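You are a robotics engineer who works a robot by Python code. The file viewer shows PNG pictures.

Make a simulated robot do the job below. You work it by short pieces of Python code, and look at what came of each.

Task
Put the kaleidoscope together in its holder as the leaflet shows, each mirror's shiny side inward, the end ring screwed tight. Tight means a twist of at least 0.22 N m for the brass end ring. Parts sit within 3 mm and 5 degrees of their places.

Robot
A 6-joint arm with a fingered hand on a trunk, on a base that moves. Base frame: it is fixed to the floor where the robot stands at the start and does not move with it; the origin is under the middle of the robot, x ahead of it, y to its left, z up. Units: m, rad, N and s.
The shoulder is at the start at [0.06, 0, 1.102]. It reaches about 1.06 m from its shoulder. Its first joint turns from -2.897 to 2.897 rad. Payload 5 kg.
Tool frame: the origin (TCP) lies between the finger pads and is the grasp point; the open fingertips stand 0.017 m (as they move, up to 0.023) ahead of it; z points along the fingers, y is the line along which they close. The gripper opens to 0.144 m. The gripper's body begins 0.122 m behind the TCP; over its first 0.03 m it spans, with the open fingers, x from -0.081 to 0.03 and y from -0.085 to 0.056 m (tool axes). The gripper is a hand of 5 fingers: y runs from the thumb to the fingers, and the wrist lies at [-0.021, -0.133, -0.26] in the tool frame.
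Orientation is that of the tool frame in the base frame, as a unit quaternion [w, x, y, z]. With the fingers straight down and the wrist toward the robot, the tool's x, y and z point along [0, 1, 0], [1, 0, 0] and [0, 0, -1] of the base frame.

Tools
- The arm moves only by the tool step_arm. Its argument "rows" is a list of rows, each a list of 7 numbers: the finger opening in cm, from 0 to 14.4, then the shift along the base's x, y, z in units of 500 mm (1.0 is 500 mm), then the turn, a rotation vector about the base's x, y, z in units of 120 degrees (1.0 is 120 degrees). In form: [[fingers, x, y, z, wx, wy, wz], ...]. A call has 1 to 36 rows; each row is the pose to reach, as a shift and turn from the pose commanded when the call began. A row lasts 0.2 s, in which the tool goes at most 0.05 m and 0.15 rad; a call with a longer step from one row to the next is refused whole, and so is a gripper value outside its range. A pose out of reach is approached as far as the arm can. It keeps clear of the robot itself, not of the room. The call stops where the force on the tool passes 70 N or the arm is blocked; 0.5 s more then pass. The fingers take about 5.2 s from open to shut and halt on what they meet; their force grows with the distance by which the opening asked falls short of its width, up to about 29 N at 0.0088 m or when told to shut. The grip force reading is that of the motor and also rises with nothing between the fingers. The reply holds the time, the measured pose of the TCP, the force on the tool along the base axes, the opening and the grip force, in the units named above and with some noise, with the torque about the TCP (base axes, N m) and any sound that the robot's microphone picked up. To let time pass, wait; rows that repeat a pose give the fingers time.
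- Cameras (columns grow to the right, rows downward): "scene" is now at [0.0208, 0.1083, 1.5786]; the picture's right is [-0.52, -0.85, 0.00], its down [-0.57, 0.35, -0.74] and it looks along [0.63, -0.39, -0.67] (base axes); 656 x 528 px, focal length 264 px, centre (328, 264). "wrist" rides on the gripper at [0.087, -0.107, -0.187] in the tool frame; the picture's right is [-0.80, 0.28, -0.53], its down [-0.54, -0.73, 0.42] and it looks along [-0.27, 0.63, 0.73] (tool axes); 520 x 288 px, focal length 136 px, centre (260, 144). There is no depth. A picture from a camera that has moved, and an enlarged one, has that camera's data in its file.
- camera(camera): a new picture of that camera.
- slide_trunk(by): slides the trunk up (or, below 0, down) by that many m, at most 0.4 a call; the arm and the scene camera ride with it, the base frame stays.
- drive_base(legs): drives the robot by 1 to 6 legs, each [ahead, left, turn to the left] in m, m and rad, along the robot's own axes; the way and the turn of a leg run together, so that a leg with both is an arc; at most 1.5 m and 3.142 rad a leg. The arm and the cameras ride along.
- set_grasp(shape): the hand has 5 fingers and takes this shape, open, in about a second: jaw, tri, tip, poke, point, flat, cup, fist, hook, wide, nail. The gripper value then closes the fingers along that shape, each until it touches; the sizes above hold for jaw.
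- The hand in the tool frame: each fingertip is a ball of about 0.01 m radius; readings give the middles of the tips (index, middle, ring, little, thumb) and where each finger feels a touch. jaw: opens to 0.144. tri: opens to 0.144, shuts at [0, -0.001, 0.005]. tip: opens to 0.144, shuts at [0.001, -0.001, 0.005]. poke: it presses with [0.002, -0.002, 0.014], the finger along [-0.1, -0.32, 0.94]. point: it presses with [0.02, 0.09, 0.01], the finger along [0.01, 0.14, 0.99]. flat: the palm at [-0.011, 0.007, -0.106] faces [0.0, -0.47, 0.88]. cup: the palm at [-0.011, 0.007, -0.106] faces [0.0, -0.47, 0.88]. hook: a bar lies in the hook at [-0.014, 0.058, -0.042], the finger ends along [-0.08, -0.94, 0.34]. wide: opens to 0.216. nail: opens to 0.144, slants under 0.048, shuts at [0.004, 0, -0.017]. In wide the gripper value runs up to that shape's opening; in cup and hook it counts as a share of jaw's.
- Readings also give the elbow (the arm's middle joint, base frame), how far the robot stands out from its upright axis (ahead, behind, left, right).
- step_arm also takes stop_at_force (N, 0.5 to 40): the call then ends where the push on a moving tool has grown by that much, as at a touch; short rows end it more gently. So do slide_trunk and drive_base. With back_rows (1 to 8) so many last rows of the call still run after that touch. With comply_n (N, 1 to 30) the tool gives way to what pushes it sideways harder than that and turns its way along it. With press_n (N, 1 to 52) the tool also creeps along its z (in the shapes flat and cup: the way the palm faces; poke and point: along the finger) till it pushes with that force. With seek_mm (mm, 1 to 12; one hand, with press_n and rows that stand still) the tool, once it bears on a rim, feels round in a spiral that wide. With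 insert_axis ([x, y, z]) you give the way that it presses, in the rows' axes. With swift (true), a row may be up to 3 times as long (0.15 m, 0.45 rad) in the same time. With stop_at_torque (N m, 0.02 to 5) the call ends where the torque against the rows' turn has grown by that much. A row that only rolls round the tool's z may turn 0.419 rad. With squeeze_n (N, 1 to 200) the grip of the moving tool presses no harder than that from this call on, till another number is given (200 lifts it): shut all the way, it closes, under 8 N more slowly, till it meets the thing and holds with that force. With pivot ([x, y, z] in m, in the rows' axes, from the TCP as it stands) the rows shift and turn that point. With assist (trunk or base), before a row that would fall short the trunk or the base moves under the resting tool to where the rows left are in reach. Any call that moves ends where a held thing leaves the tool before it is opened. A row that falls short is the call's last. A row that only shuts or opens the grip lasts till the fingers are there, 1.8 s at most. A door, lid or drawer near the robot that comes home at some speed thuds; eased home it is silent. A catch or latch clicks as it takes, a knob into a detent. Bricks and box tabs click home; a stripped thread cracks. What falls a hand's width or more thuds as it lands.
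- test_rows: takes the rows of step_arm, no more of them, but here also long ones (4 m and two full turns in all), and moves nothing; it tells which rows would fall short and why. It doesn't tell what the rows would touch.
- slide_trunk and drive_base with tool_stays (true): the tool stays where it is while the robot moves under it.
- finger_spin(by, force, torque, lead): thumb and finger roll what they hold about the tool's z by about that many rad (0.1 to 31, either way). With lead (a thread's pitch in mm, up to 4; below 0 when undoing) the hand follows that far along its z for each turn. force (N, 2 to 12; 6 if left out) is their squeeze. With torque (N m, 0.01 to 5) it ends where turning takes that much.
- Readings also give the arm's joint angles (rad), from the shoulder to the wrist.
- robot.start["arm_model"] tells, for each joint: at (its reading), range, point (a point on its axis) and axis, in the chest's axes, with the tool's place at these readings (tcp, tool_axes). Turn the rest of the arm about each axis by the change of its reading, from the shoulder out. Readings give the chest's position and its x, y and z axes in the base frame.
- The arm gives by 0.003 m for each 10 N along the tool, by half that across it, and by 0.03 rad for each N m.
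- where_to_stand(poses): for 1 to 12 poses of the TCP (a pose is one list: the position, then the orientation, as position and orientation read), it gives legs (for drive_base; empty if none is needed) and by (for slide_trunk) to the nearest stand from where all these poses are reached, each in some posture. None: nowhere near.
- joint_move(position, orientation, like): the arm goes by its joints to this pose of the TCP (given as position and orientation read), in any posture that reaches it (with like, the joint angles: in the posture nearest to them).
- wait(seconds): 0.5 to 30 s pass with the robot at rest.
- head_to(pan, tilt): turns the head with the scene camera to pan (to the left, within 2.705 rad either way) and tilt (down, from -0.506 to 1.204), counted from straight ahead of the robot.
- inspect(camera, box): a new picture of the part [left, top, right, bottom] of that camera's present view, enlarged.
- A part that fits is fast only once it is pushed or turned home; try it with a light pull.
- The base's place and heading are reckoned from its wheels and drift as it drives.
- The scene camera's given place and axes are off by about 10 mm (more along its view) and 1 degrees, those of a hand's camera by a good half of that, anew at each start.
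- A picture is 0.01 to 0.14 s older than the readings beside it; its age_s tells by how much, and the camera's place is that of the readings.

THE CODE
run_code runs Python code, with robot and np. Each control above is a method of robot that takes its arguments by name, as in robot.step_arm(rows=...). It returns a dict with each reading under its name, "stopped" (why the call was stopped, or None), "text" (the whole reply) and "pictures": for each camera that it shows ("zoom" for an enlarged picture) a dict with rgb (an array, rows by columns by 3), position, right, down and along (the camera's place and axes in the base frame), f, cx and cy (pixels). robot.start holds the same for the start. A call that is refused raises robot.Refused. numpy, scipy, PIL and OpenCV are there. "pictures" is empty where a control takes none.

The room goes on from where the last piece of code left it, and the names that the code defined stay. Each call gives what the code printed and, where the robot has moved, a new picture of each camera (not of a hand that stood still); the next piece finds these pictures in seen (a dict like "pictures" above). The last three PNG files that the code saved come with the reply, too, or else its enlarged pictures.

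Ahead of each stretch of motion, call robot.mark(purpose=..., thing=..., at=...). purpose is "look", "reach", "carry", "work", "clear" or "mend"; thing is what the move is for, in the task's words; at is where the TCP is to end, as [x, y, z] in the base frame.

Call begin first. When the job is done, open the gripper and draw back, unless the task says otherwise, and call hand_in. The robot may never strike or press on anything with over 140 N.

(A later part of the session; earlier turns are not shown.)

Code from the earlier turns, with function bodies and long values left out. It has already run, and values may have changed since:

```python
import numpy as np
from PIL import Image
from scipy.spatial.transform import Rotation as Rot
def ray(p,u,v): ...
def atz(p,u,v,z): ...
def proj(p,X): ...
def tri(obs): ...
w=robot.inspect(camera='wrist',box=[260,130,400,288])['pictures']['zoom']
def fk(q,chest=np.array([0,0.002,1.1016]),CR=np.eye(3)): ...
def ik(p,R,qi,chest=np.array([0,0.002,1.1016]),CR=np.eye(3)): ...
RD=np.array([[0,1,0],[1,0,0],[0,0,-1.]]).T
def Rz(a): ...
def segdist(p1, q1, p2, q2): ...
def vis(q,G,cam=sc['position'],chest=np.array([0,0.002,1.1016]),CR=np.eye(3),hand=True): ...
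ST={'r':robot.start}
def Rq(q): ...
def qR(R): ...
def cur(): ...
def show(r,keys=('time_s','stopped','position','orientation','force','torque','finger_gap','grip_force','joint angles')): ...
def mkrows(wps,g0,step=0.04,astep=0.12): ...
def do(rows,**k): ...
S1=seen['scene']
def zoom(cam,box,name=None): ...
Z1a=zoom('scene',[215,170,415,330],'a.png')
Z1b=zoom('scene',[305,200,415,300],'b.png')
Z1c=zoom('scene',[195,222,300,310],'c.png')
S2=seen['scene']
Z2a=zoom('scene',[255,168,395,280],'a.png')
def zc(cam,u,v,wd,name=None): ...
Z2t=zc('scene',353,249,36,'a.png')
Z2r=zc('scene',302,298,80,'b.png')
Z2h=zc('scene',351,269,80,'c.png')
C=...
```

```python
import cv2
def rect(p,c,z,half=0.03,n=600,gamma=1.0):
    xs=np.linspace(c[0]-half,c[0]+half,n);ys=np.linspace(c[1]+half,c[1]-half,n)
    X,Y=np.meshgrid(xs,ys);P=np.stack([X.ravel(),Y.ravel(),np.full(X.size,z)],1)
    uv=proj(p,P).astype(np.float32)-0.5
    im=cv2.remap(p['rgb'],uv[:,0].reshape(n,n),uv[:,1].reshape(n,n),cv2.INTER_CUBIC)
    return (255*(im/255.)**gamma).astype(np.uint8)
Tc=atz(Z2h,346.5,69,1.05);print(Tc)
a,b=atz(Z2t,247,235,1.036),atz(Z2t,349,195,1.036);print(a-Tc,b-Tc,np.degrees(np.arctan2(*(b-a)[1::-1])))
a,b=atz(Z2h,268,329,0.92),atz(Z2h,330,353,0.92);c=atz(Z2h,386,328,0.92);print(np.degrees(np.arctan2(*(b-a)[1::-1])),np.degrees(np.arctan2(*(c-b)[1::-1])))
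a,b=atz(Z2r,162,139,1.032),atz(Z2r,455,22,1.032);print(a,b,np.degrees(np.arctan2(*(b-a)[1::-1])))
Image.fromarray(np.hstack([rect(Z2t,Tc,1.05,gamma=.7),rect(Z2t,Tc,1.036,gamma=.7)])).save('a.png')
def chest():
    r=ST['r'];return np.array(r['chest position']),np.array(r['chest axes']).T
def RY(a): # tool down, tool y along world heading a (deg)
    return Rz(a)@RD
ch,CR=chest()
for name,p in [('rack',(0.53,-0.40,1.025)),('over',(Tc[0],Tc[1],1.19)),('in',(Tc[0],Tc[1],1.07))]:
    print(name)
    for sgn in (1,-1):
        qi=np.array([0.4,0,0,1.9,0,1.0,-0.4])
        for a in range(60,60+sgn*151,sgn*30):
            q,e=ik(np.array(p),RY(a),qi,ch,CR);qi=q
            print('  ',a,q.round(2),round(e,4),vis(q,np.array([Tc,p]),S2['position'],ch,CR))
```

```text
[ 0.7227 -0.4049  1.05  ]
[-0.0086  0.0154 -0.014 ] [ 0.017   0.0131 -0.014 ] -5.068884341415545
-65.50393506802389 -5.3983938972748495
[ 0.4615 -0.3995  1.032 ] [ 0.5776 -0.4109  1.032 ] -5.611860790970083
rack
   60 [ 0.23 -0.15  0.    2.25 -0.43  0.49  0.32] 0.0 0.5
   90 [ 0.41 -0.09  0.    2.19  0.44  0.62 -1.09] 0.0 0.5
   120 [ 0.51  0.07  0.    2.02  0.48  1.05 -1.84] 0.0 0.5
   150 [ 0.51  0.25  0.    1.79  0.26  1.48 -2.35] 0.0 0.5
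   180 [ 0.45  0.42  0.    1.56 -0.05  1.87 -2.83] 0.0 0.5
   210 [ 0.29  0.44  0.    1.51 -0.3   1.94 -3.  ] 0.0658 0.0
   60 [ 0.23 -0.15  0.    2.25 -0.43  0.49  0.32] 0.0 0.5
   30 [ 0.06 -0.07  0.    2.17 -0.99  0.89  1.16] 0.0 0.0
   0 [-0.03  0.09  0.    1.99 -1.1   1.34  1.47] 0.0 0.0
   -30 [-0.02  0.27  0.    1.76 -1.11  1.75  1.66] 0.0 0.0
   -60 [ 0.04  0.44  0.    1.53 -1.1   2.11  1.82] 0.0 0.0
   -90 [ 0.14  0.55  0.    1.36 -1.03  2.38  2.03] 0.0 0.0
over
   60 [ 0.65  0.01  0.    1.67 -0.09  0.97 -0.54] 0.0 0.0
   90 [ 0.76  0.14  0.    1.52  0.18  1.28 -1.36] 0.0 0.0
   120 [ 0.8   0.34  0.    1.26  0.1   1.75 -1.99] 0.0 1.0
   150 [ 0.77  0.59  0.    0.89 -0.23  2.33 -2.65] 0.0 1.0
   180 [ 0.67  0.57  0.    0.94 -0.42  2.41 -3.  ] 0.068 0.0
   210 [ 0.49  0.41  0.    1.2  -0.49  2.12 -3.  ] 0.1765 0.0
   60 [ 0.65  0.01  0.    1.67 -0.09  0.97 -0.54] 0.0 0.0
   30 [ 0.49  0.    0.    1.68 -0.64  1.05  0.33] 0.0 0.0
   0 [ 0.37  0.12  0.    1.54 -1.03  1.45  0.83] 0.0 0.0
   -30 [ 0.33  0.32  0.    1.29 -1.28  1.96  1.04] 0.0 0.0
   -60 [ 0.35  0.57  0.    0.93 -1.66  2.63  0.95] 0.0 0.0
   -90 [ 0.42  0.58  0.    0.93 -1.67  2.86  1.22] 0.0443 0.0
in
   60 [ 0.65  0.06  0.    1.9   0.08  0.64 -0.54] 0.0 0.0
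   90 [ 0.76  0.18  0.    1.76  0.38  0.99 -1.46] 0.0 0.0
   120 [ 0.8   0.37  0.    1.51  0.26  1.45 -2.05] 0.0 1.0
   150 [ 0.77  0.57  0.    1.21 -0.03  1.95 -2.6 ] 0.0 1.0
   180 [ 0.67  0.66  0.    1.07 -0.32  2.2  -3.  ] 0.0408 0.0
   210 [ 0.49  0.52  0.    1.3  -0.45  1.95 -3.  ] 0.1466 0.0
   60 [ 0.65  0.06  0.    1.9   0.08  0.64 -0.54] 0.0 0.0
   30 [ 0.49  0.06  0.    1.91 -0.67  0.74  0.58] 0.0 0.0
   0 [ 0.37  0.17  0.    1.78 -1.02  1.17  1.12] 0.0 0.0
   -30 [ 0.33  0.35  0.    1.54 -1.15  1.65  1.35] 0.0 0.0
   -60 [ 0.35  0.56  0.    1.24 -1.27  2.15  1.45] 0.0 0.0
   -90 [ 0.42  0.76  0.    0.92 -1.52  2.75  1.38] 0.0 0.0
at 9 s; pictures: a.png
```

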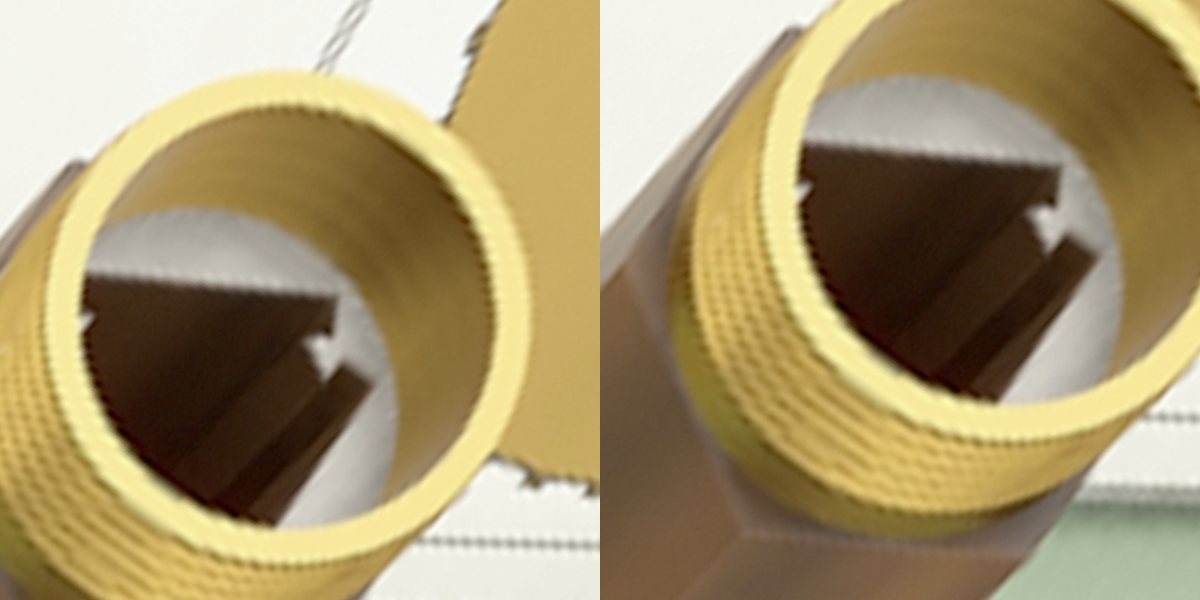

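```python
print('ring',atz(Z1c,257,118,0.872),'cell',atz(Z1c,306,450,0.875))
print('legs',atz(S1,375,394,0),atz(w,145,204,0),atz(w,52,148,0))
T=np.array([0.73,-0.40])
def stand_eval(x,y,h,dz=0.0,pan=0.3,verbose=False):
    CR=Rz(h);ch=np.array([x,y,1.1016+dz])
    cam=ch+CR@np.array([-0.03+0.06*np.cos(pan),0.137+0.06*np.sin(pan),0.477])
    out=[]
    for n,p,a,tgt in [('A',(0.484,-0.395,1.02),84.5,(0.484,-0.395,1.01)),('C',(0.576,-0.402,1.02),84.5,(0.576,-0.402,1.01)),
        ('o1',(*T,1.19),84.5,(*T,1.045)),('i1',(*T,1.07),84.5,(*T,1.05)),('o2',(*T,1.19),24.5,(*T,1.045)),('i2',(*T,1.07),24.5,(*T,1.05)),('o3',(*T,1.19),-35.5,(*T,1.045)),('i3',(*T,1.07),-35.5,(*T,1.05)),
        ('cell',(0.68,0.048,0.895),0,(0.68,0.048,0.89)),('ring',(1.015,-0.025,0.89),-25,(1.015,-0.025,0.88))]:
        rad=np.degrees(np.arctan2(p[1]-y,p[0]-x));rel=a-rad
        qi=np.array([-np.radians(rad-h),0.3,0,1.5,0 if rel>0 else -0.8,1.4,np.clip(-0.5-np.radians(rel)*1.4,-2.8,1.3)])
        q,e=ik(np.array(p),RY(a),qi,ch,CR)
        out.append((n,e,q,vis(q,np.array([tgt]),cam,ch,CR)))
        if verbose: print(n,round(e,4),q.round(2),out[-1][3],fk(q,ch,CR)[2][[3,5]].round(2).tolist())
    return out
for x,y in [(0.03,-0.42),(0.06,-0.35),(0.09,-0.28),(0.12,-0.22),(0.13,-0.16)]:
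  for h in (-5,):
    print('==',x,y,h); stand_eval(x,y,h,verbose=True)
```

```text
ring [ 1.0189 -0.0263  0.872 ] cell [0.6877 0.0447 0.875 ]
legs [ 0.4093 -0.4487  0.    ] [ 0.4035 -0.4854  0.    ] [0.4585 0.1134 0.    ]
== 0.03 -0.42 -5
A 0.0 [ 0.16  0.01  0.    2.09  0.26  1.47 -2.45] 1.0 [[0.13, -0.44, 1.46], [0.49, -0.53, 1.28]]
C 0.0 [ 0.13  0.25  0.    1.8   0.24  1.5  -2.4 ] 1.0 [[0.21, -0.45, 1.44], [0.58, -0.54, 1.28]]
o1 0.0 [ 0.08  0.71  0.    0.7  -0.1   2.16 -2.28] 1.0 [[0.35, -0.47, 1.35], [0.74, -0.53, 1.45]]
i1 0.0 [ 0.08  0.66  0.    1.08  0.09  1.79 -2.28] 1.0 [[0.33, -0.47, 1.36], [0.74, -0.53, 1.33]]
o2 0.0 [ 0.    0.23  0.    1.41  0.07  1.13 -0.95] 1.0 [[0.21, -0.44, 1.44], [0.62, -0.47, 1.45]]
i2 0.0 [ 0.    0.27  0.    1.65  0.26  0.82 -1.02] 1.0 [[0.22, -0.44, 1.43], [0.62, -0.47, 1.33]]
o3 0.0 [-0.25  0.22  0.    1.42 -0.86  1.26  0.58] 1.0 [[0.2, -0.41, 1.44], [0.61, -0.34, 1.45]]
i3 0.0 [-0.25  0.26  0.    1.66 -0.87  0.97  0.86] 1.0 [[0.22, -0.41, 1.43], [0.61, -0.34, 1.33]]
cell 0.0 [-0.87  0.76  0.    1.35 -0.95  0.79  1.08] 0.0 [[0.28, -0.24, 1.33], [0.55, 0.03, 1.16]]
ring 0.1056 [-0.58  1.44  0.    0.21 -0.89  1.08  0.84] 0.0 [[0.4, -0.26, 1.11], [0.77, -0.06, 1.12]]
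== 0.06 -0.35 -5
A 0.0 [ 0.35 -0.    0.    2.11  0.15  1.59 -2.63] 1.0 [[0.15, -0.37, 1.46], [0.49, -0.53, 1.28]]
C 0.0 [ 0.28  0.23  0.    1.83  0.16  1.6  -2.55] 1.0 [[0.23, -0.4, 1.44], [0.58, -0.54, 1.28]]
o1 0.0 [ 0.19  0.63  0.    0.82 -0.14  2.22 -2.44] 1.0 [[0.35, -0.42, 1.36], [0.74, -0.53, 1.45]]
i1 0.0 [ 0.19  0.61  0.    1.16  0.05  1.85 -2.42] 1.0 [[0.34, -0.42, 1.37], [0.74, -0.53, 1.33]]
o2 0.0 [ 0.15  0.17  0.    1.48  0.13  1.18 -1.13] 1.0 [[0.22, -0.38, 1.44], [0.62, -0.47, 1.45]]
i2 0.0 [ 0.15  0.22  0.    1.72  0.34  0.88 -1.22] 1.0 [[0.23, -0.38, 1.44], [0.62, -0.47, 1.33]]
o3 0.0 [-0.12  0.11  0.    1.55 -0.77  1.16  0.49] 1.0 [[0.2, -0.35, 1.45], [0.61, -0.34, 1.45]]
i3 0.0 [-0.12  0.16  0.    1.79 -0.8   0.86  0.77] 1.0 [[0.21, -0.35, 1.45], [0.61, -0.34, 1.33]]
cell 0.0 [-0.82  0.58  0.    1.65 -1.02  0.66  1.22] 0.0 [[0.29, -0.21, 1.38], [0.55, 0.03, 1.16]]
ring 0.0613 [-0.53  1.42  0.    0.21 -0.88  1.17  0.73] 0.0 [[0.44, -0.2, 1.12], [0.81, -0.03, 1.13]]
== 0.09 -0.28 -5
A 0.0 [ 0.53  0.02  0.    2.08  0.03  1.71 -2.81] 1.0 [[0.19, -0.31, 1.45], [0.49, -0.53, 1.28]]
C 0.0 [ 0.43  0.24  0.    1.82  0.07  1.7  -2.71] 1.0 [[0.25, -0.35, 1.44], [0.58, -0.54, 1.28]]
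o1 0.0 [ 0.31  0.61  0.    0.86 -0.22  2.32 -2.61] 1.0 [[0.37, -0.38, 1.37], [0.74, -0.53, 1.45]]
i1 0.0 [ 0.31  0.59  0.    1.18 -0.02  1.93 -2.56] 1.0 [[0.36, -0.38, 1.37], [0.74, -0.53, 1.33]]
o2 0.0 [ 0.29  0.15  0.    1.5   0.17  1.26 -1.32] 1.0 [[0.24, -0.32, 1.45], [0.62, -0.47, 1.45]]
i2 0.0 [ 0.29  0.2   0.    1.74  0.37  0.97 -1.41] 1.0 [[0.25, -0.33, 1.44], [0.62, -0.47, 1.33]]
o3 0.0 [ 0.03  0.03  0.    1.64 -0.67  1.07  0.36] 1.0 [[0.2, -0.29, 1.45], [0.61, -0.34, 1.45]]
i3 0.0 [ 0.03  0.08  0.    1.88 -0.7   0.76  0.62] 1.0 [[0.22, -0.29, 1.45], [0.61, -0.34, 1.33]]
cell 0.0 [-0.76  0.42  0.    1.91 -1.11  0.54  1.34] 0.0 [[0.29, -0.17, 1.41], [0.55, 0.03, 1.16]]
ring 0.02 [-0.47  1.41  0.    0.21 -0.87  1.26  0.61] 0.0 [[0.48, -0.15, 1.12], [0.86, 0.0, 1.14]]
== 0.12 -0.22 -5
A 0.0 [ 0.68  0.06  0.    2.03 -0.07  1.8  -2.96] 1.0 [[0.22, -0.27, 1.45], [0.49, -0.53, 1.28]]
C 0.0 [ 0.57  0.26  0.    1.79 -0.02  1.79 -2.84] 1.0 [[0.28, -0.3, 1.43], [0.58, -0.54, 1.28]]
o1 0.0 [ 0.42  0.61  0.    0.86 -0.31  2.43 -2.77] 1.0 [[0.38, -0.34, 1.37], [0.74, -0.53, 1.45]]
i1 0.0 [ 0.42  0.59  0.    1.19 -0.08  2.02 -2.69] 1.0 [[0.38, -0.34, 1.37], [0.74, -0.53, 1.33]]
o2 0.0 [ 0.43  0.15  0.    1.51  0.19  1.34 -1.47] 1.0 [[0.26, -0.27, 1.45], [0.62, -0.47, 1.45]]
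i2 0.0 [ 0.43  0.19  0.    1.75  0.38  1.06 -1.57] 1.0 [[0.27, -0.28, 1.44], [0.62, -0.47, 1.33]]
o3 0.0 [ 0.17 -0.02  0.    1.7  -0.56  1.01  0.21] 1.0 [[0.21, -0.24, 1.46], [0.61, -0.34, 1.45]]
i3 0.0 [ 0.17  0.03  0.    1.94 -0.57  0.69  0.45] 1.0 [[0.23, -0.24, 1.45], [0.61, -0.34, 1.33]]
cell 0.0 [-0.69  0.29  0.    2.11 -1.21  0.46  1.44] 0.0 [[0.29, -0.15, 1.43], [0.55, 0.03, 1.16]]
ring 0.0 [-0.41  1.14  0.    0.68 -0.84  1.05  0.74] 0.0 [[0.5, -0.12, 1.21], [0.89, 0.01, 1.15]]
== 0.13 -0.16 -5
A 0.0138 [ 0.76  0.15  0.    1.93 -0.15  1.85 -3.  ] 1.0 [[0.25, -0.24, 1.45], [0.5, -0.52, 1.28]]
C 0.0 [ 0.67  0.34  0.    1.68 -0.11  1.89 -2.95] 1.0 [[0.3, -0.27, 1.42], [0.58, -0.54, 1.28]]
o1 0.0 [ 0.5   0.72  0.    0.67 -0.5   2.67 -3.  ] 1.0 [[0.41, -0.31, 1.34], [0.74, -0.53, 1.45]]
i1 0.0 [ 0.5   0.67  0.    1.06 -0.18  2.15 -2.81] 1.0 [[0.4, -0.31, 1.36], [0.74, -0.53, 1.33]]
o2 0.0 [ 0.54  0.22  0.    1.42  0.18  1.44 -1.59] 1.0 [[0.28, -0.23, 1.44], [0.62, -0.47, 1.45]]
i2 0.0 [ 0.54  0.26  0.    1.66  0.36  1.15 -1.68] 1.0 [[0.29, -0.24, 1.43], [0.62, -0.47, 1.33]]
o3 0.0 [ 0.3   0.01  0.    1.67 -0.45  0.98  0.05] 1.0 [[0.23, -0.18, 1.46], [0.61, -0.34, 1.45]]
i3 0.0 [ 0.3   0.06  0.    1.91 -0.43  0.65  0.24] 1.0 [[0.25, -0.19, 1.45], [0.61, -0.34, 1.33]]
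cell 0.0 [-0.58  0.2   0.    2.23 -1.27  0.37  1.47] 0.0 [[0.29, -0.12, 1.44], [0.55, 0.03, 1.16]]
ring 0.0 [-0.34  1.01  0.    0.92 -0.82  0.9   0.78] 0.0 [[0.5, -0.09, 1.26], [0.89, 0.01, 1.15]]
at 9 s; pictures: none, as the robot has not moved
```

```python
for dz in (0,0.07):
    o=stand_eval(0.10,-0.22,0,dz);print([(n,round(e,3),q[3].round(2),q[6].round(2),v) for n,e,q,v in o])
x,y,h=ST['r']['robot x, y, heading']
Ra=0.445
cx_,cy_=x+Ra*np.cos(h),y+Ra*np.sin(h)
x1,y1=cx_-Ra,cy_
print(x1,y1)
robot.mark(purpose='reach',thing='mirror',at=[0.50,0.41,1.14])
r=robot.drive_base(legs=[[0,Ra*h,-h],[0.10-x1,-0.22-y1,0]]); ST['r']=r
print(r['text'])
```

```text
[('A', np.float64(0.0), np.float64(1.98), np.float64(-2.94), np.float64(1.0)), ('C', np.float64(0.0), np.float64(1.72), np.float64(-2.83), np.float64(1.0)), ('o1', np.float64(0.0), np.float64(0.7), np.float64(-2.8), np.float64(1.0)), ('i1', np.float64(0.0), np.float64(1.08), np.float64(-2.68), np.float64(1.0)), ('o2', np.float64(0.0), np.float64(1.43), np.float64(-1.46), np.float64(1.0)), ('i2', np.float64(0.0), np.float64(1.68), np.float64(-1.55), np.float64(1.0)), ('o3', np.float64(0.0), np.float64(1.64), np.float64(0.21), np.float64(1.0)), ('i3', np.float64(0.0), np.float64(1.87), np.float64(0.44), np.float64(1.0)), ('cell', np.float64(0.0), np.float64(2.06), np.float64(1.39), np.float64(1.0)), ('ring', np.float64(0.0), np.float64(0.43), np.float64(0.61), np.float64(0.0))]
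[('A', np.float64(0.0), np.float64(2.05), np.float64(-2.94), np.float64(1.0)), ('C', np.float64(0.0), np.float64(1.79), np.float64(-2.83), np.float64(1.0)), ('o1', np.float64(0.0), np.float64(0.96), np.float64(-2.71), np.float64(1.0)), ('i1', np.float64(0.0), np.float64(1.19), np.float64(-2.67), np.float64(1.0)), ('o2', np.float64(0.0), np.float64(1.59), np.float64(-1.5), np.float64(1.0)), ('i2', np.float64(0.0), np.float64(1.77), np.float64(-1.64), np.float64(1.0)), ('o3', np.float64(0.0), np.float64(1.79), np.float64(0.33), np.float64(1.0)), ('i3', np.float64(0.0), np.float64(1.97), np.float64(0.63), np.float64(1.0)), ('cell', np.float64(0.0), np.float64(2.07), np.float64(1.82), np.float64(0.0)), ('ring', np.float64(0.0), np.float64(0.46), np.float64(0.71), np.float64(0.0))]
-0.03891083929184841 -0.485298909377621
time_s: 14.7
position: [0.4917, 0.4111, 1.1413]
orientation: [0.001, 0.707, 0.707, -0.001]
force: [-0.7, -0.2, -0.3]
torque: [0.04, 0.0, 0.03]
finger_gap: 0.1438
grip_force: 0.0
shape: jaw
fingertips: [[0.0094, 0.0808, 0.0043], [-0.0161, 0.0811, 0.006], [-0.0387, 0.0827, -0.0004], [-0.0615, 0.0801, -0.0276], [0.0001, -0.083, 0.0025]]
joint angles: [-1.244, 0.581, 0.0, 1.018, -1.105, 1.616, 0.841]
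elbow: [0.227, -0.0029, 1.3728]
trunk travel left (down, up): [-0.511, 0.079]
robot x, y, heading: [0.0933, -0.2192, 0.003]
stands out: [0.506, 0.319, 0.733, 0.319]
chest position: [0.0935, -0.2164, 1.1006]
chest axes: [[1.0, 0.0022, -0.0001], [-0.0022, 1.0, -0.0017], [0.0001, 0.0017, 1.0]]
head pan, tilt: [-0.548, 0.738]
cut short: leg 1
at 15 s; pictures: scene, wrist
```

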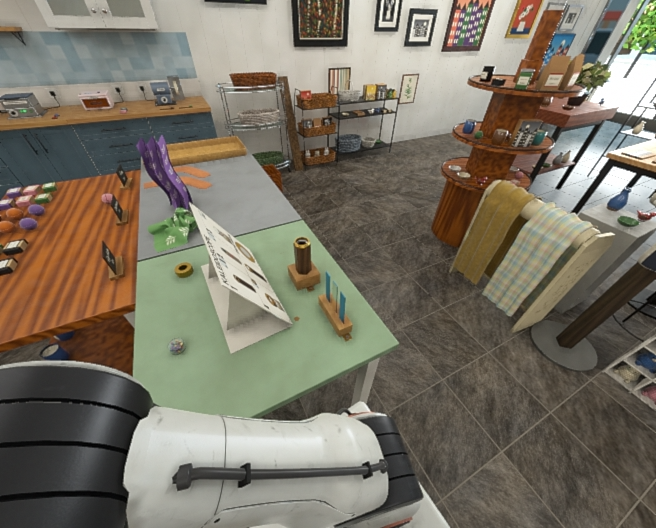

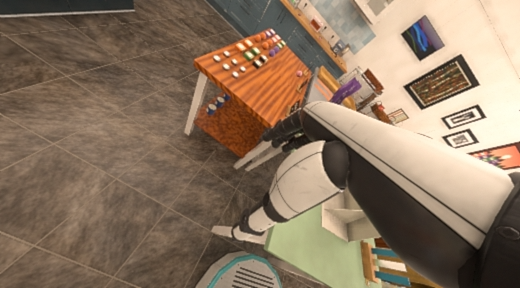

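```python
S3=seen['scene'];W3=seen['wrist'];R3=ST['r']
print({k:v for k,v in S3.items() if k!='rgb'})
Z3r=zc('scene',335,305,100,'a.png')
Z3h=zc('scene',304,264,80,'b.png')
Z3t=zc('scene',302,244,36,'c.png')
Z3ring=zc('scene',184,270,50)
Z3cell=zc('scene',177,346,50)
Z3all=zoom('scene',[130,170,410,395])
W3r=zc('wrist',378,255,110)
```

```text
{'position': array([ 0.1152, -0.1094,  1.5786]), 'right': array([-0.5193, -0.8546,  0.0015]), 'down': array([-0.5752,  0.3483, -0.7401]), 'along': array([ 0.632 , -0.3852, -0.6725]), 'f': 263.8, 'cx': 328.0, 'cy': 264.0, 'age_s': 0.027}
at 15 s; pictures: a.png, b.png, c.png
```

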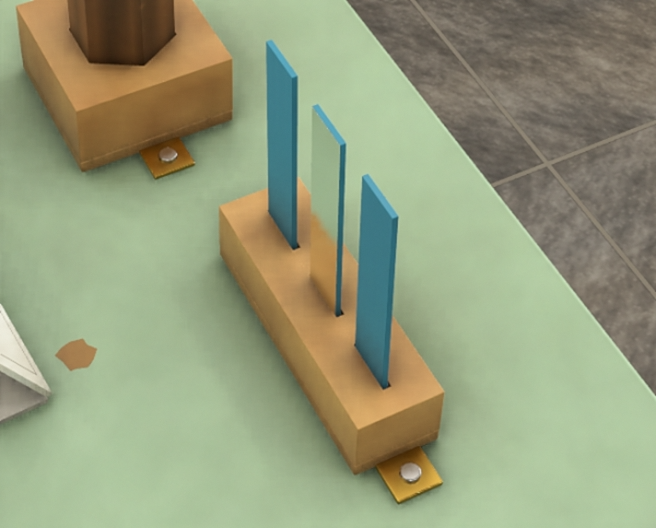

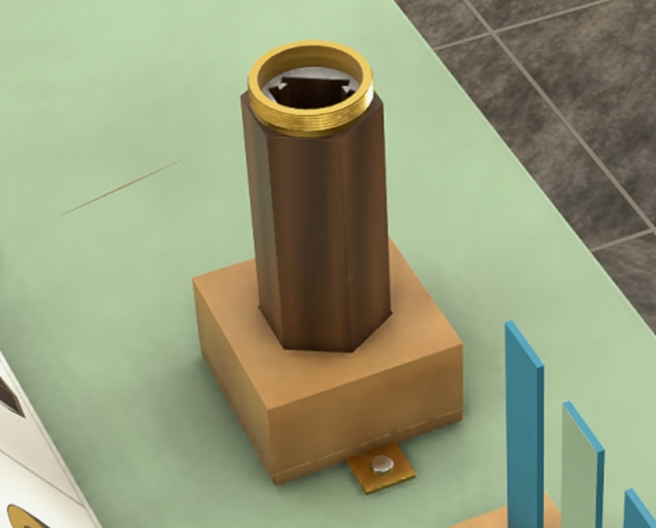

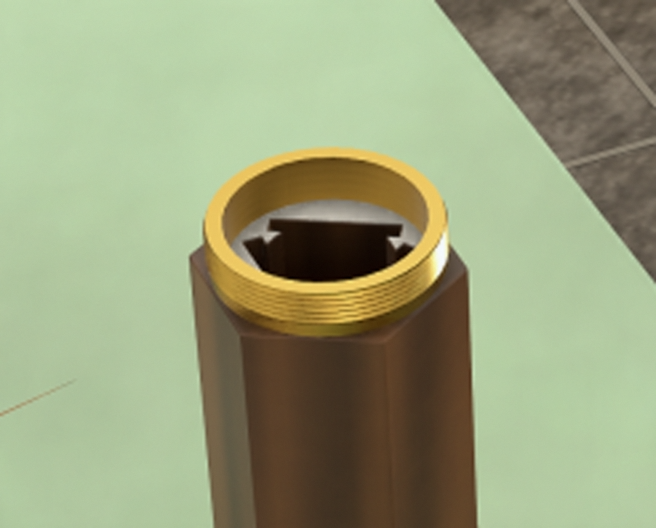

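```python
robot.mark(purpose='look',thing='tube',at=list(ST['r']['position']))
r=robot.head_to(pan=0.1,tilt=0.80);ST['r']=r
S4=robot.camera(camera='scene')['pictures']['scene']
print({k:v for k,v in S4.items() if k!='rgb'})
def zat(cam,full,X,wd,name=None):
    u,v=proj(full,np.array(X)); H,W=full['rgb'].shape[:2]; h=wd*H/W
    u=np.clip(u,wd/2,W-wd/2);v=np.clip(v,h/2,H-h/2)
    return zc(cam,u,v,wd,name)
Z4r=zat('scene',S4,(0.53,-0.40,0.95),120,'a.png')
Z4h=zat('scene',S4,(0.73,-0.40,0.96),109,'b.png')
Z4l=zat('scene',S4,(0.75,-0.18,1.0),200,'c.png')
Z4t=zat('scene',S4,(0.735,-0.40,1.05),40)
Z4ring=zat('scene',S4,(1.02,-0.026,0.88),50)
Z4cell=zat('scene',S4,(0.688,0.045,0.885),50)
R4=r
```

```text
{'position': array([ 0.1256, -0.0502,  1.5726]), 'right': array([ 0.1009, -0.9949,  0.0022]), 'down': array([-0.7137, -0.0739, -0.6966]), 'along': array([ 0.6932,  0.0687, -0.7175]), 'f': 263.8, 'cx': 328.0, 'cy': 264.0, 'age_s': 0.021}
at 16 s; pictures: scene, wrist, a.png, b.png, c.png
```

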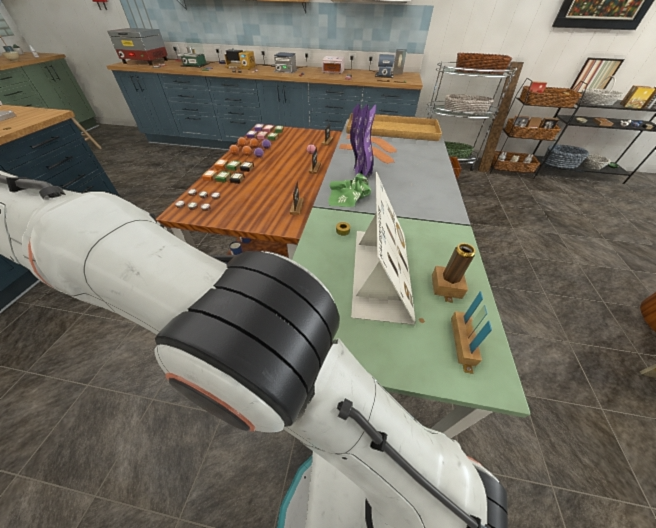

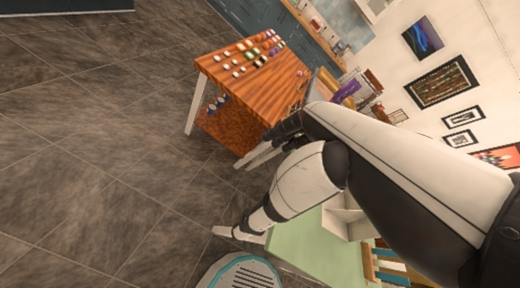

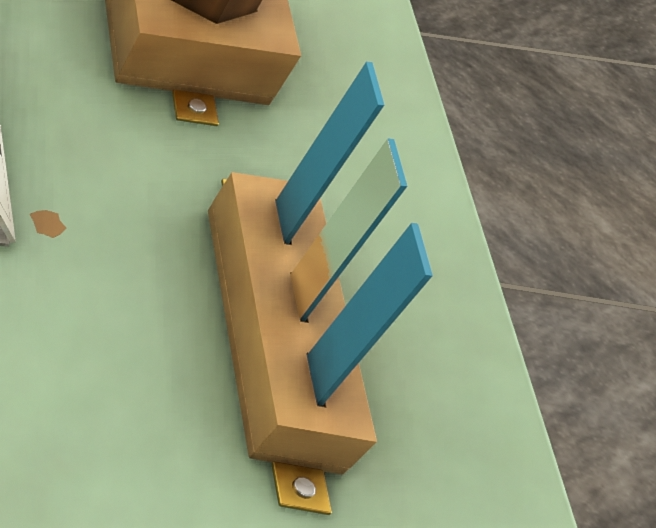

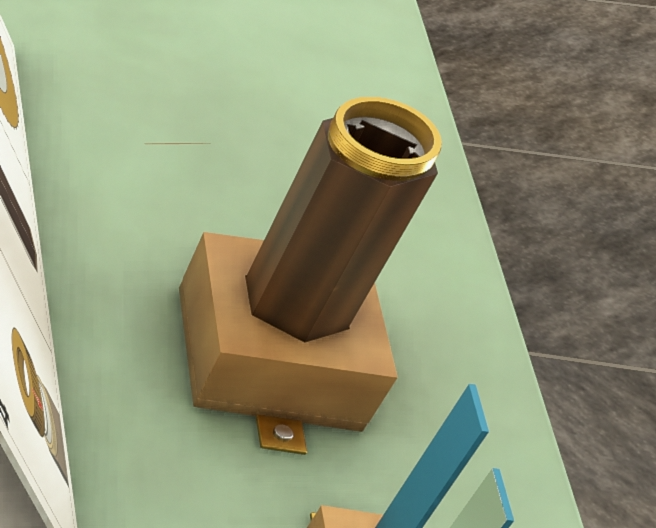

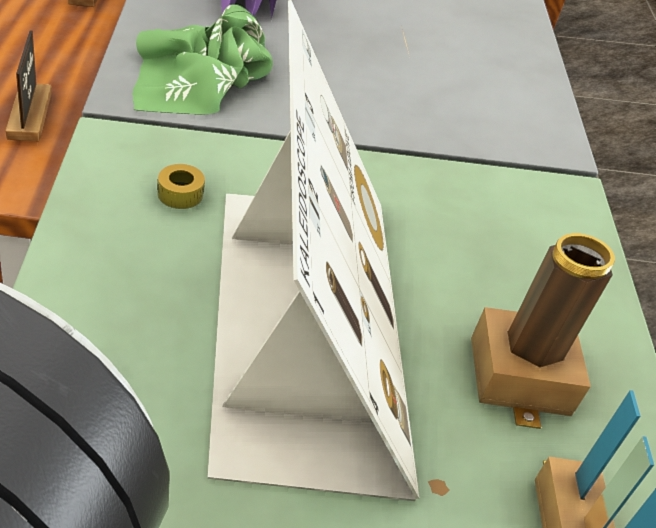

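```python
p_,R_=np.array(robot.start['position']),Rq(robot.start['orientation']);w0=robot.start['pictures']['wrist']
WC_t=R_.T@(w0['position']-p_);WC_R=R_.T@np.stack([w0['right'],w0['down'],w0['along']],1)
print(WC_t,WC_R)
def wcam(p,R):
    M=R@WC_R;return dict(position=np.array(p)+R@WC_t,right=M[:,0],down=M[:,1],along=M[:,2],f=135.9,cx=260,cy=144)
HP=np.array([(262,135),(300,103),(320,100),(520,172),(520,288),(420,288),(375,235),(345,190),(280,228),(240,242),(232,230),(268,195),(280,160),(262,145)],np.float32)
PTS=dict(A=(0.484,-0.395,1.03),C=(0.576,-0.402,1.03),rs=(0.445,-0.395,0.88),hs=(0.678,-0.393,0.88),T=(0.735,-0.4,1.05),cell=(0.688,0.045,0.885),ring=(1.02,-0.026,0.885),lfb=(0.57,-0.27,0.875),lft=(0.58,-0.1,1.145))
def seeing(p,a):
    c=wcam(p,RY(a));o={}
    for k,X in PTS.items():
        uv=proj(c,X)
        if (np.array(X)-c['position'])@c['along']>0 and 0<uv[0]<520 and 0<uv[1]<288 and cv2.pointPolygonTest(HP,(float(uv[0]),float(uv[1])),False)<0: o[k]=uv.round().astype(int).tolist()
    return o
for p,a in [((0.55,0.1,1.22),0),((0.55,-0.05,1.22),0),((0.55,-0.1,1.22),10),((0.52,-0.2,1.22),20),((0.5,-0.3,1.2),20),((0.5,-0.4,1.18),20),((0.5,-0.45,1.16),30),((0.53,-0.45,1.14),50),((0.58,-0.45,1.12),70),((0.576,-0.40,1.12),84.5),((0.576,-0.40,1.07),84.5)]:
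    print(p,a,seeing(p,a))
print(tri([(Z4l,294,277),(S3,213,240)]), atz(Z4l,294,277,1.145),atz(Z4l,290,2,1.145))
```

```text
[ 0.0872 -0.1077 -0.1873] [[-0.7975 -0.5407 -0.268 ]
 [ 0.283  -0.7274  0.6252]
 [-0.533   0.4226  0.7331]]
(0.55, 0.1, 1.22) 0 {'A': [341, 276], 'C': [340, 244], 'rs': [306, 278], 'hs': [309, 216], 'T': [341, 202], 'cell': [237, 172], 'lfb': [287, 231]}
(0.55, -0.05, 1.22) 0 {'A': [310, 262], 'C': [313, 229], 'rs': [277, 267], 'cell': [205, 154], 'ring': [248, 114], 'lft': [264, 181]}
(0.55, -0.1, 1.22) 10 {'A': [293, 278], 'C': [302, 242], 'rs': [258, 279], 'cell': [203, 146], 'ring': [254, 117], 'lft': [248, 171]}
(0.52, -0.2, 1.22) 20 {'A': [263, 258], 'rs': [230, 262], 'cell': [202, 125], 'ring': [256, 112], 'lfb': [231, 202], 'lft': [229, 133]}
(0.5, -0.3, 1.2) 20 {'C': [266, 197], 'rs': [216, 234], 'hs': [257, 182], 'cell': [191, 103], 'ring': [249, 96], 'lfb': [219, 178], 'lft': [210, 92]}
(0.5, -0.4, 1.18) 20 {'A': [222, 192], 'C': [247, 170], 'rs': [196, 210], 'hs': [244, 163], 'cell': [175, 81], 'ring': [239, 80], 'lfb': [202, 156], 'lft': [182, 50]}
(0.5, -0.45, 1.16) 30 {'A': [213, 171], 'C': [243, 157], 'rs': [187, 192], 'hs': [244, 157], 'cell': [192, 72], 'ring': [253, 81], 'lfb': [204, 142], 'lft': [197, 32]}
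(0.53, -0.45, 1.14) 50 {'A': [209, 166], 'C': [246, 163], 'rs': [181, 184], 'hs': [250, 169], 'cell': [228, 82], 'ring': [281, 103], 'lfb': [216, 143], 'lft': [237, 41]}
(0.58, -0.45, 1.12) 70 {'A': [196, 151], 'C': [238, 163], 'rs': [171, 169], 'hs': [247, 180], 'cell': [253, 94], 'lfb': [221, 142], 'lft': [264, 49]}
(0.576, -0.4, 1.12) 84.5 {'A': [198, 164], 'C': [238, 185], 'rs': [173, 175], 'hs': [247, 203], 'cell': [271, 116], 'lfb': [229, 157], 'lft': [287, 77]}
(0.576, -0.4, 1.07) 84.5 {'A': [204, 155], 'C': [249, 179], 'rs': [174, 170], 'hs': [255, 201], 'cell': [277, 110], 'lfb': [235, 152], 'lft': [300, 61]}
(array([ 0.2249, -0.0901,  1.4926]), [0.027193067066904292, 0.027193067066904407]) [ 0.5749 -0.1216  1.145 ] [ 0.9875 -0.1296  1.145 ]
at 16 s; pictures: none, as the robot has not moved
```

```python
robot.mark(purpose='reach',thing='mirror',at=[0.576,-0.40,1.075])
r=robot.set_grasp(shape='tri');ST['r']=r;print(r['fingertips'])
r=do(mkrows([((0.53,-0.05,1.23),RY(10),8.0)],14.4,step=0.045))
R5=r;W5=r['pictures'].get('wrist') or robot.camera(camera='wrist')['pictures']['wrist']
print(r['fingertips'],r['chest position'])
W5r=zat('wrist',W5,(0.53,-0.40,0.93),130,'a.png')
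W5c=zat('wrist',W5,PTS['cell'],87,'b.png')
W5g=zat('wrist',W5,PTS['ring'],87,'c.png')
```

```text
[[0.012, 0.0811, 0.0057], [-0.0135, 0.0822, 0.0067], [-0.0364, -0.0096, -0.0739], [-0.0508, -0.0134, -0.081], [0.0001, -0.083, 0.0025]]
{'time_s': 20.4, 'stopped': None, 'position': [0.5298, -0.0505, 1.2314], 'orientation': [0.0, 0.642, 0.767, -0.001], 'force': [-0.1, 0.0, 0.4], 'torque': [-0.02, -0.01, -0.03], 'finger_gap': 0.0799, 'grip_force': 0.1, 'joint angles': [-0.457, -0.485, 0.0, 2.005, -0.524, 1.182, 0.012]}
[[0.0126, 0.0496, 0.0057], [-0.013, 0.0489, 0.0051], [-0.0345, -0.0101, -0.0787], [-0.0521, -0.0114, -0.0873], [0.0003, -0.0509, 0.0054]] [0.0946, -0.2183, 1.1014]
at 20 s; pictures: scene, wrist, a.png, b.png, c.png
```

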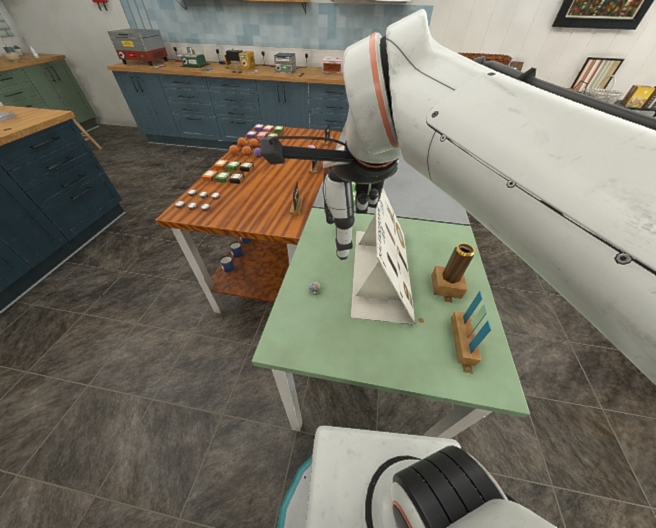

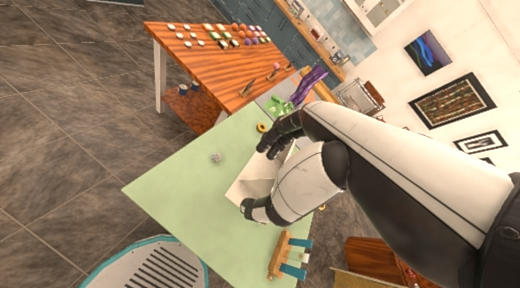

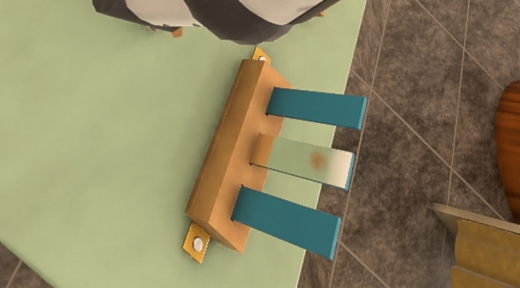

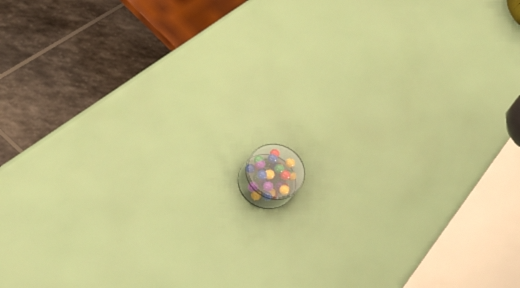

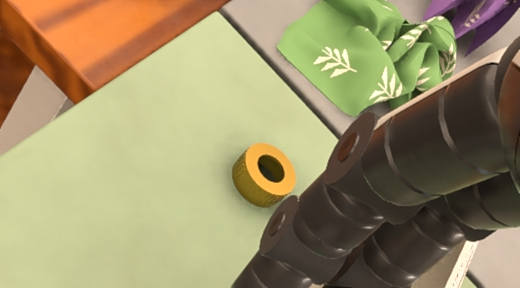

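```python
S5=seen['scene']
Z5cell=zat('scene',S5,PTS['cell'],60)
Z5hand=zat('scene',S5,(0.5,-0.05,1.26),109)
W5big=zoom('wrist',[110,90,370,234])
W5big2=zoom('wrist',[110,144,370,288])
Z5big=zoom('scene',[240,190,540,431])
r=do(mkrows([((0.51,-0.22,1.21),RY(22),6.5),((0.50,-0.38,1.16),RY(35),5.0)],8.0,step=0.045))
R6=r;W6=r['pictures']['wrist'];S6=r['pictures']['scene']
print(r['fingertips'],r['chest position'])
W6r=zat('wrist',W6,(0.53,-0.40,0.94),130,'a.png')
W6big=zat('wrist',W6,(0.55,-0.3,0.9),260,'b.png')
Z6hand=zat('scene',S6,(0.5,-0.38,1.17),109,'c.png')
```

```text
{'time_s': 22.0, 'stopped': None, 'position': [0.508, -0.2701, 1.1928], 'orientation': [-0.002, 0.53, 0.848, 0.005], 'force': [1.3, 0.2, 0.3], 'torque': [0.0, 0.0, -0.03], 'finger_gap': 0.0571, 'grip_force': 0.0, 'joint angles': [0.506, -0.501, 0.0, 2.115, 0.171, 1.401, -1.484]}
Traceback (most recent call last):
  File "code20", line 9, in <module>
    R6=r;W6=r['pictures']['wrist'];S6=r['pictures']['scene']
            ~~~~~~~~~~~~~^^^^^^^^^
KeyError: 'wrist'
at 22 s; pictures: scene, wrist, 049_zoom.png, 050_zoom.png, 051_zoom.png
```

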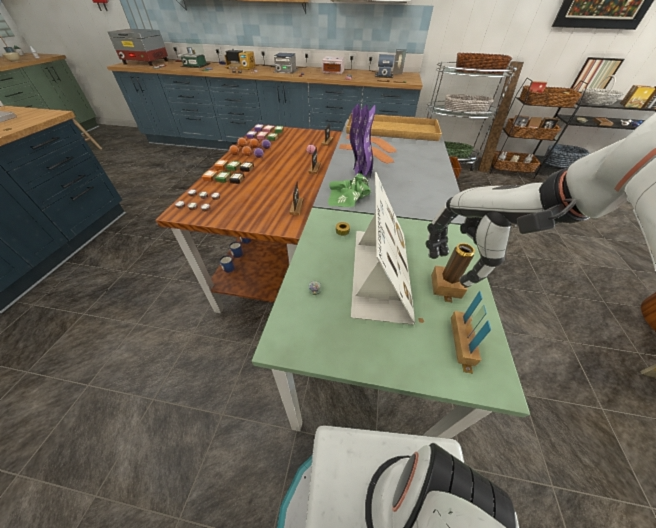

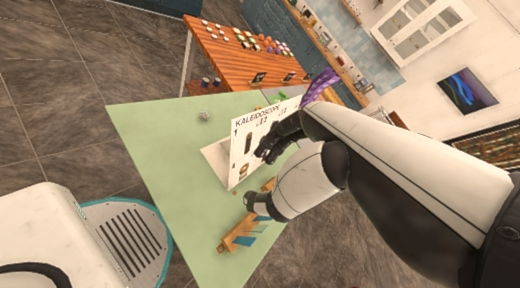

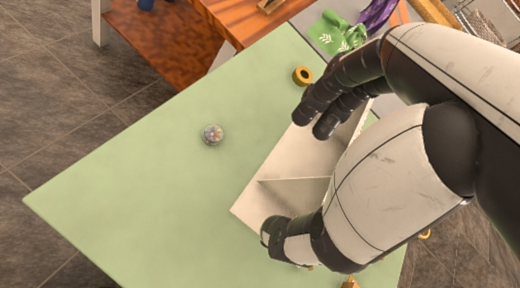

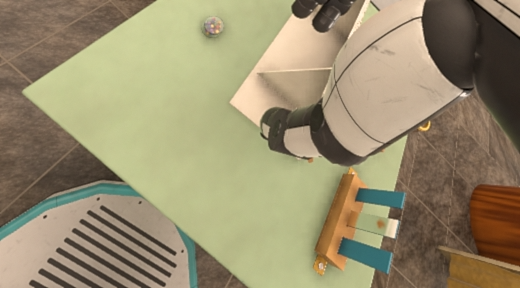

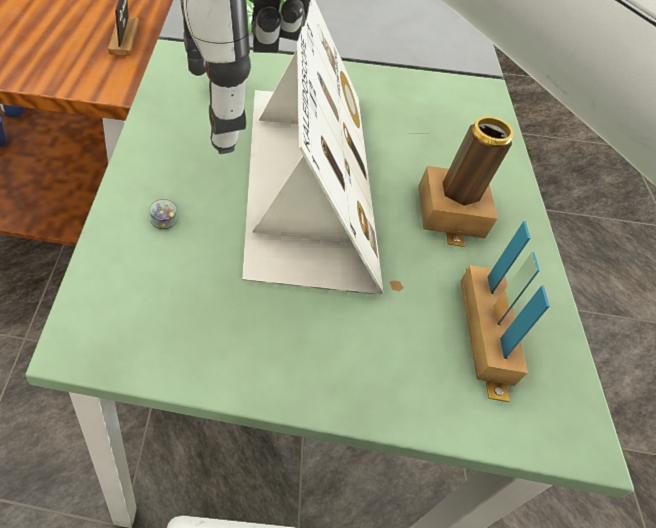

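```python
print(r['text'])
R6=r;W6=seen['wrist'];S6=seen['scene']
W6r=zat('wrist',W6,(0.53,-0.40,0.94),130,'a.png')
W6big=zat('wrist',W6,(0.55,-0.25,0.9),260,'b.png')
Z6hand=zat('scene',S6,(0.508,-0.27,1.2),109,'c.png')
print(W6['position']-wcam(*cur())['position'])
```

```text
time_s: 22.0
position: [0.508, -0.2701, 1.1928]
orientation: [-0.002, 0.53, 0.848, 0.005]
force: [1.3, 0.2, 0.3]
torque: [0.0, 0.0, -0.03]
finger_gap: 0.0571
grip_force: 0.0
shape: tri
fingertips: [[0.012, 0.0392, 0.0057], [-0.0127, 0.0386, 0.0057], [-0.0345, -0.0101, -0.0787], [-0.0521, -0.0114, -0.0873], [-0.0008, -0.0396, 0.0035]]
joint angles: [0.506, -0.501, 0.0, 2.115, 0.171, 1.401, -1.484]
elbow: [0.0348, -0.1498, 1.4325]
out of reach, approached as far as the arm can: row 6 (row 6: the arm would meet the robot's body; short by 0.031 m and 0.035 rad)
joints allow a turn about the tool's z of: [0.524, 0.0]
trunk travel left (down, up): [-0.511, 0.079]
robot x, y, heading: [0.0934, -0.2191, 0.003]
stands out: [0.504, 0.319, 0.319, 0.319]
chest position: [0.0944, -0.2185, 1.1014]
chest axes: [[1.0, 0.0024, 0.0], [-0.0024, 1.0, -0.0004], [0.0, 0.0004, 1.0]]
head pan, tilt: [0.099, 0.799]
[-0.0001 -0.0018 -0.0008]
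at 22 s; pictures: a.png, b.png, c.png
```

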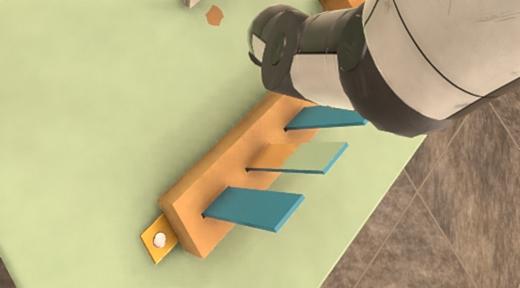

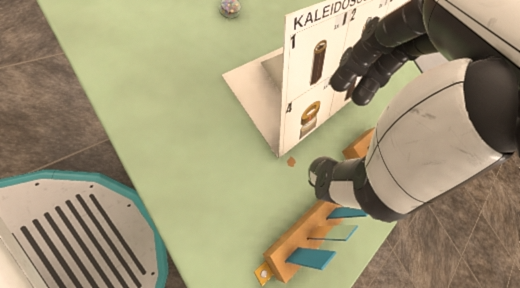

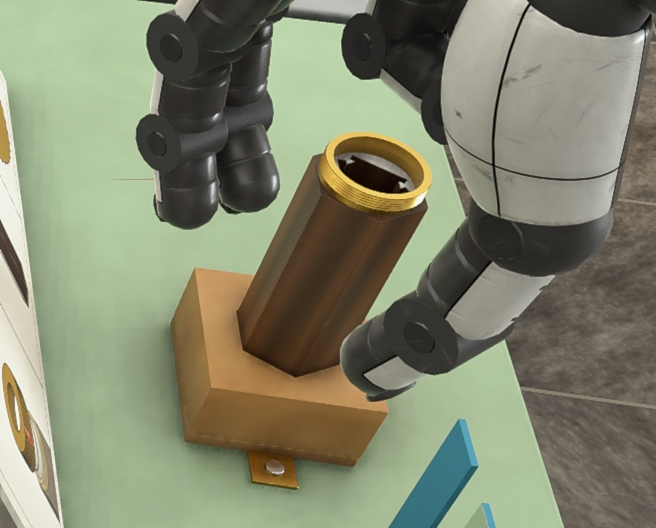

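```python
def snap():
    a=robot.camera(camera='scene');b=robot.camera(camera='wrist')
    if 'position' in b: ST['r']={**ST['r'],**b}
    return a['pictures']['scene'],b['pictures']['wrist'],b
_,_,b=snap();print(b['text'])
rows=mkrows([((0.545,-0.42,1.13),RY(55),4.5),((0.576,-0.402,1.07),RY(84.5),4.0),((0.576,-0.402,1.02),RY(84.5),4.0),((0.484,-0.395,1.02),RY(84.5),4.0),((0.484,-0.395,1.21),RY(84.5),4.0),((0.735,-0.39,1.21),RY(84.5),4.0),((0.735,-0.39,1.06),RY(84.5),4.0)],5.7,step=0.045)
print(len(rows),robot.test_rows(rows=rows)['text'])
```

```text
taken
30 would fall short: row 1, 2, 3, 4, 5, 6, 7, 8, 9, 10, 11, 12, 13, 14, 15, 16, 17, 18, 19, 20, 21, 22, 23, 24, 25 (row 1: the arm would meet the robot's body; short by 0.033 m and 0.105 rad; another posture of the arm reaches the last pose; with assist the robot looks for a place from which the rows are in reach)
fingertips at the last pose, as now bent (base frame): [[0.725, -0.35, 1.054], [0.75, -0.352, 1.054], [0.767, -0.403, 1.138], [0.783, -0.406, 1.147], [0.73, -0.43, 1.056]]
at 22 s; pictures: scene, wrist
```

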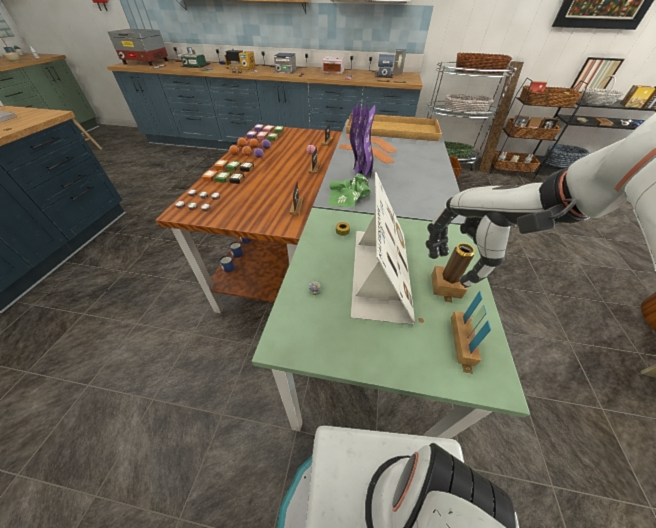

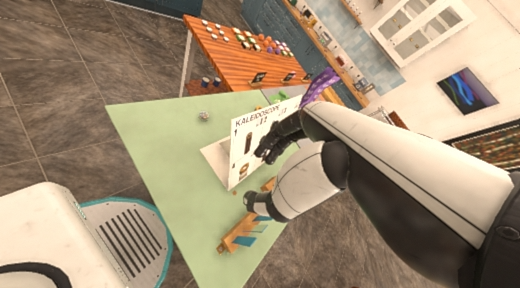

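```python
rows=mkrows([((0.555,-0.29,1.18),RY(28),5.4),((0.555,-0.42,1.13),RY(55),4.5),((0.576,-0.402,1.07),RY(84.5),4.0),((0.576,-0.402,1.02),RY(84.5),4.0),((0.484,-0.395,1.02),RY(84.5),4.0),((0.484,-0.395,1.09),RY(84.5),4.0),((0.6,-0.395,1.21),RY(84.5),4.0),((0.735,-0.39,1.21),RY(84.5),4.0),((0.735,-0.39,1.06),RY(84.5),4.0)],5.7,step=0.045)
print(len(rows),robot.test_rows(rows=rows)['text'])
```

```text
30 every row is in reach
fingertips at the last pose, as now bent (base frame): [[0.725, -0.35, 1.054], [0.75, -0.352, 1.054], [0.767, -0.403, 1.138], [0.783, -0.406, 1.147], [0.73, -0.43, 1.056]]
at 22 s; pictures: scene, wrist
```

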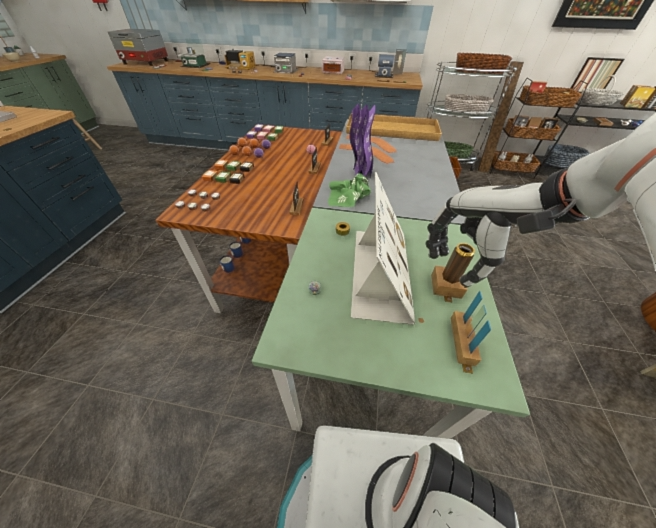

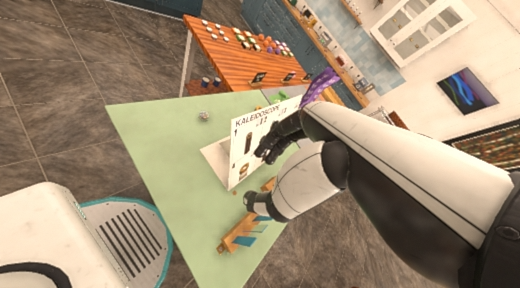

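```python
def pose_from_w(W):
    M=np.stack([W['right'],W['down'],W['along']],1);U,_,Vt=np.linalg.svd(M@WC_R.T);R=U@Vt
    return W['position']-R@WC_t,R
def snap():
    S=robot.camera(camera='scene')['pictures']['scene'];W=robot.camera(camera='wrist')['pictures']['wrist']
    ST['meas']=pose_from_w(W);ST['S'],ST['W']=S,W
    return S,W
def cur(): return ST['cmd'] if ST.get('cmd') is not None else ST['meas']
def go(wps,step=0.04,astep=0.12,test=True,**k):
    rows=mkrows(wps,ST['g'],step,astep)
    if test:
        t=robot.test_rows(rows=rows)['text']
        if 'every row is in reach' not in t: raise Exception(t)
    r=robot.step_arm(rows=rows,**k);ST['r']=r;ST['g']=rows[-1][0]
    snap()
    skip=('elbow','trunk travel','robot x','stands out','chest axes','head pan','shape','orientation')
    print(' | '.join(l for l in r['text'].split('\n') if not l.startswith(skip)))
    p,R=ST['meas']
    if r['stopped'] or 'out of reach' in r['text'] or 'press_n' in k or 'comply_n' in k: ST['cmd']=None
    else: ST['cmd']=(np.array(wps[-1][0],float),wps[-1][1])
    print('meas',p,'err mm',((p-wps[-1][0])*1000).round(1),'deg',np.degrees(Rot.from_matrix(R@wps[-1][1].T).as_rotvec()).round(2))
    return r
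snap();ST['cmd']=None;ST['g']=5.7;print(ST['meas'][0])
robot.mark(purpose='reach',thing='mirror',at=[0.576,-0.402,1.07])
R7=go([((0.555,-0.29,1.18),RY(28),5.4),((0.555,-0.42,1.13),RY(55),4.5)],step=0.045)
S7,W7=ST['S'],ST['W']
W7r=zat('wrist',W7,(0.53,-0.40,0.96),120,'a.png')
W7big=zat('wrist',W7,(0.55,-0.28,0.9),260,'b.png')
Z7hand=zat('scene',S7,(0.555,-0.42,1.12),109,'c.png')
```

```text
[ 0.5086 -0.2718  1.1925]
time_s: 24.4 | position: [0.551, -0.4192, 1.131] | force: [0.2, 0.1, 0.7] | torque: [0.01, 0.0, 0.03] | finger_gap: 0.0462 | grip_force: 0.0 | fingertips: [[0.0118, 0.0334, 0.0063], [-0.0131, 0.0319, 0.0048], [-0.0344, -0.0099, -0.0783], [-0.0518, -0.0125, -0.0869], [-0.0004, -0.0331, 0.0041]] | joint angles: [0.759, 0.052, 0.0, 1.761, 0.096, 1.758, -2.374] | joints allow a turn about the tool's z of: [5.411, -0.524] | chest position: [0.0955, -0.2178, 1.1012]
meas [ 0.5533 -0.4183  1.1305] err mm [-1.7  1.7  0.5] deg [-0.22 -0.02 -0.15]
at 24 s; pictures: scene, wrist, a.png, b.png, c.png
```

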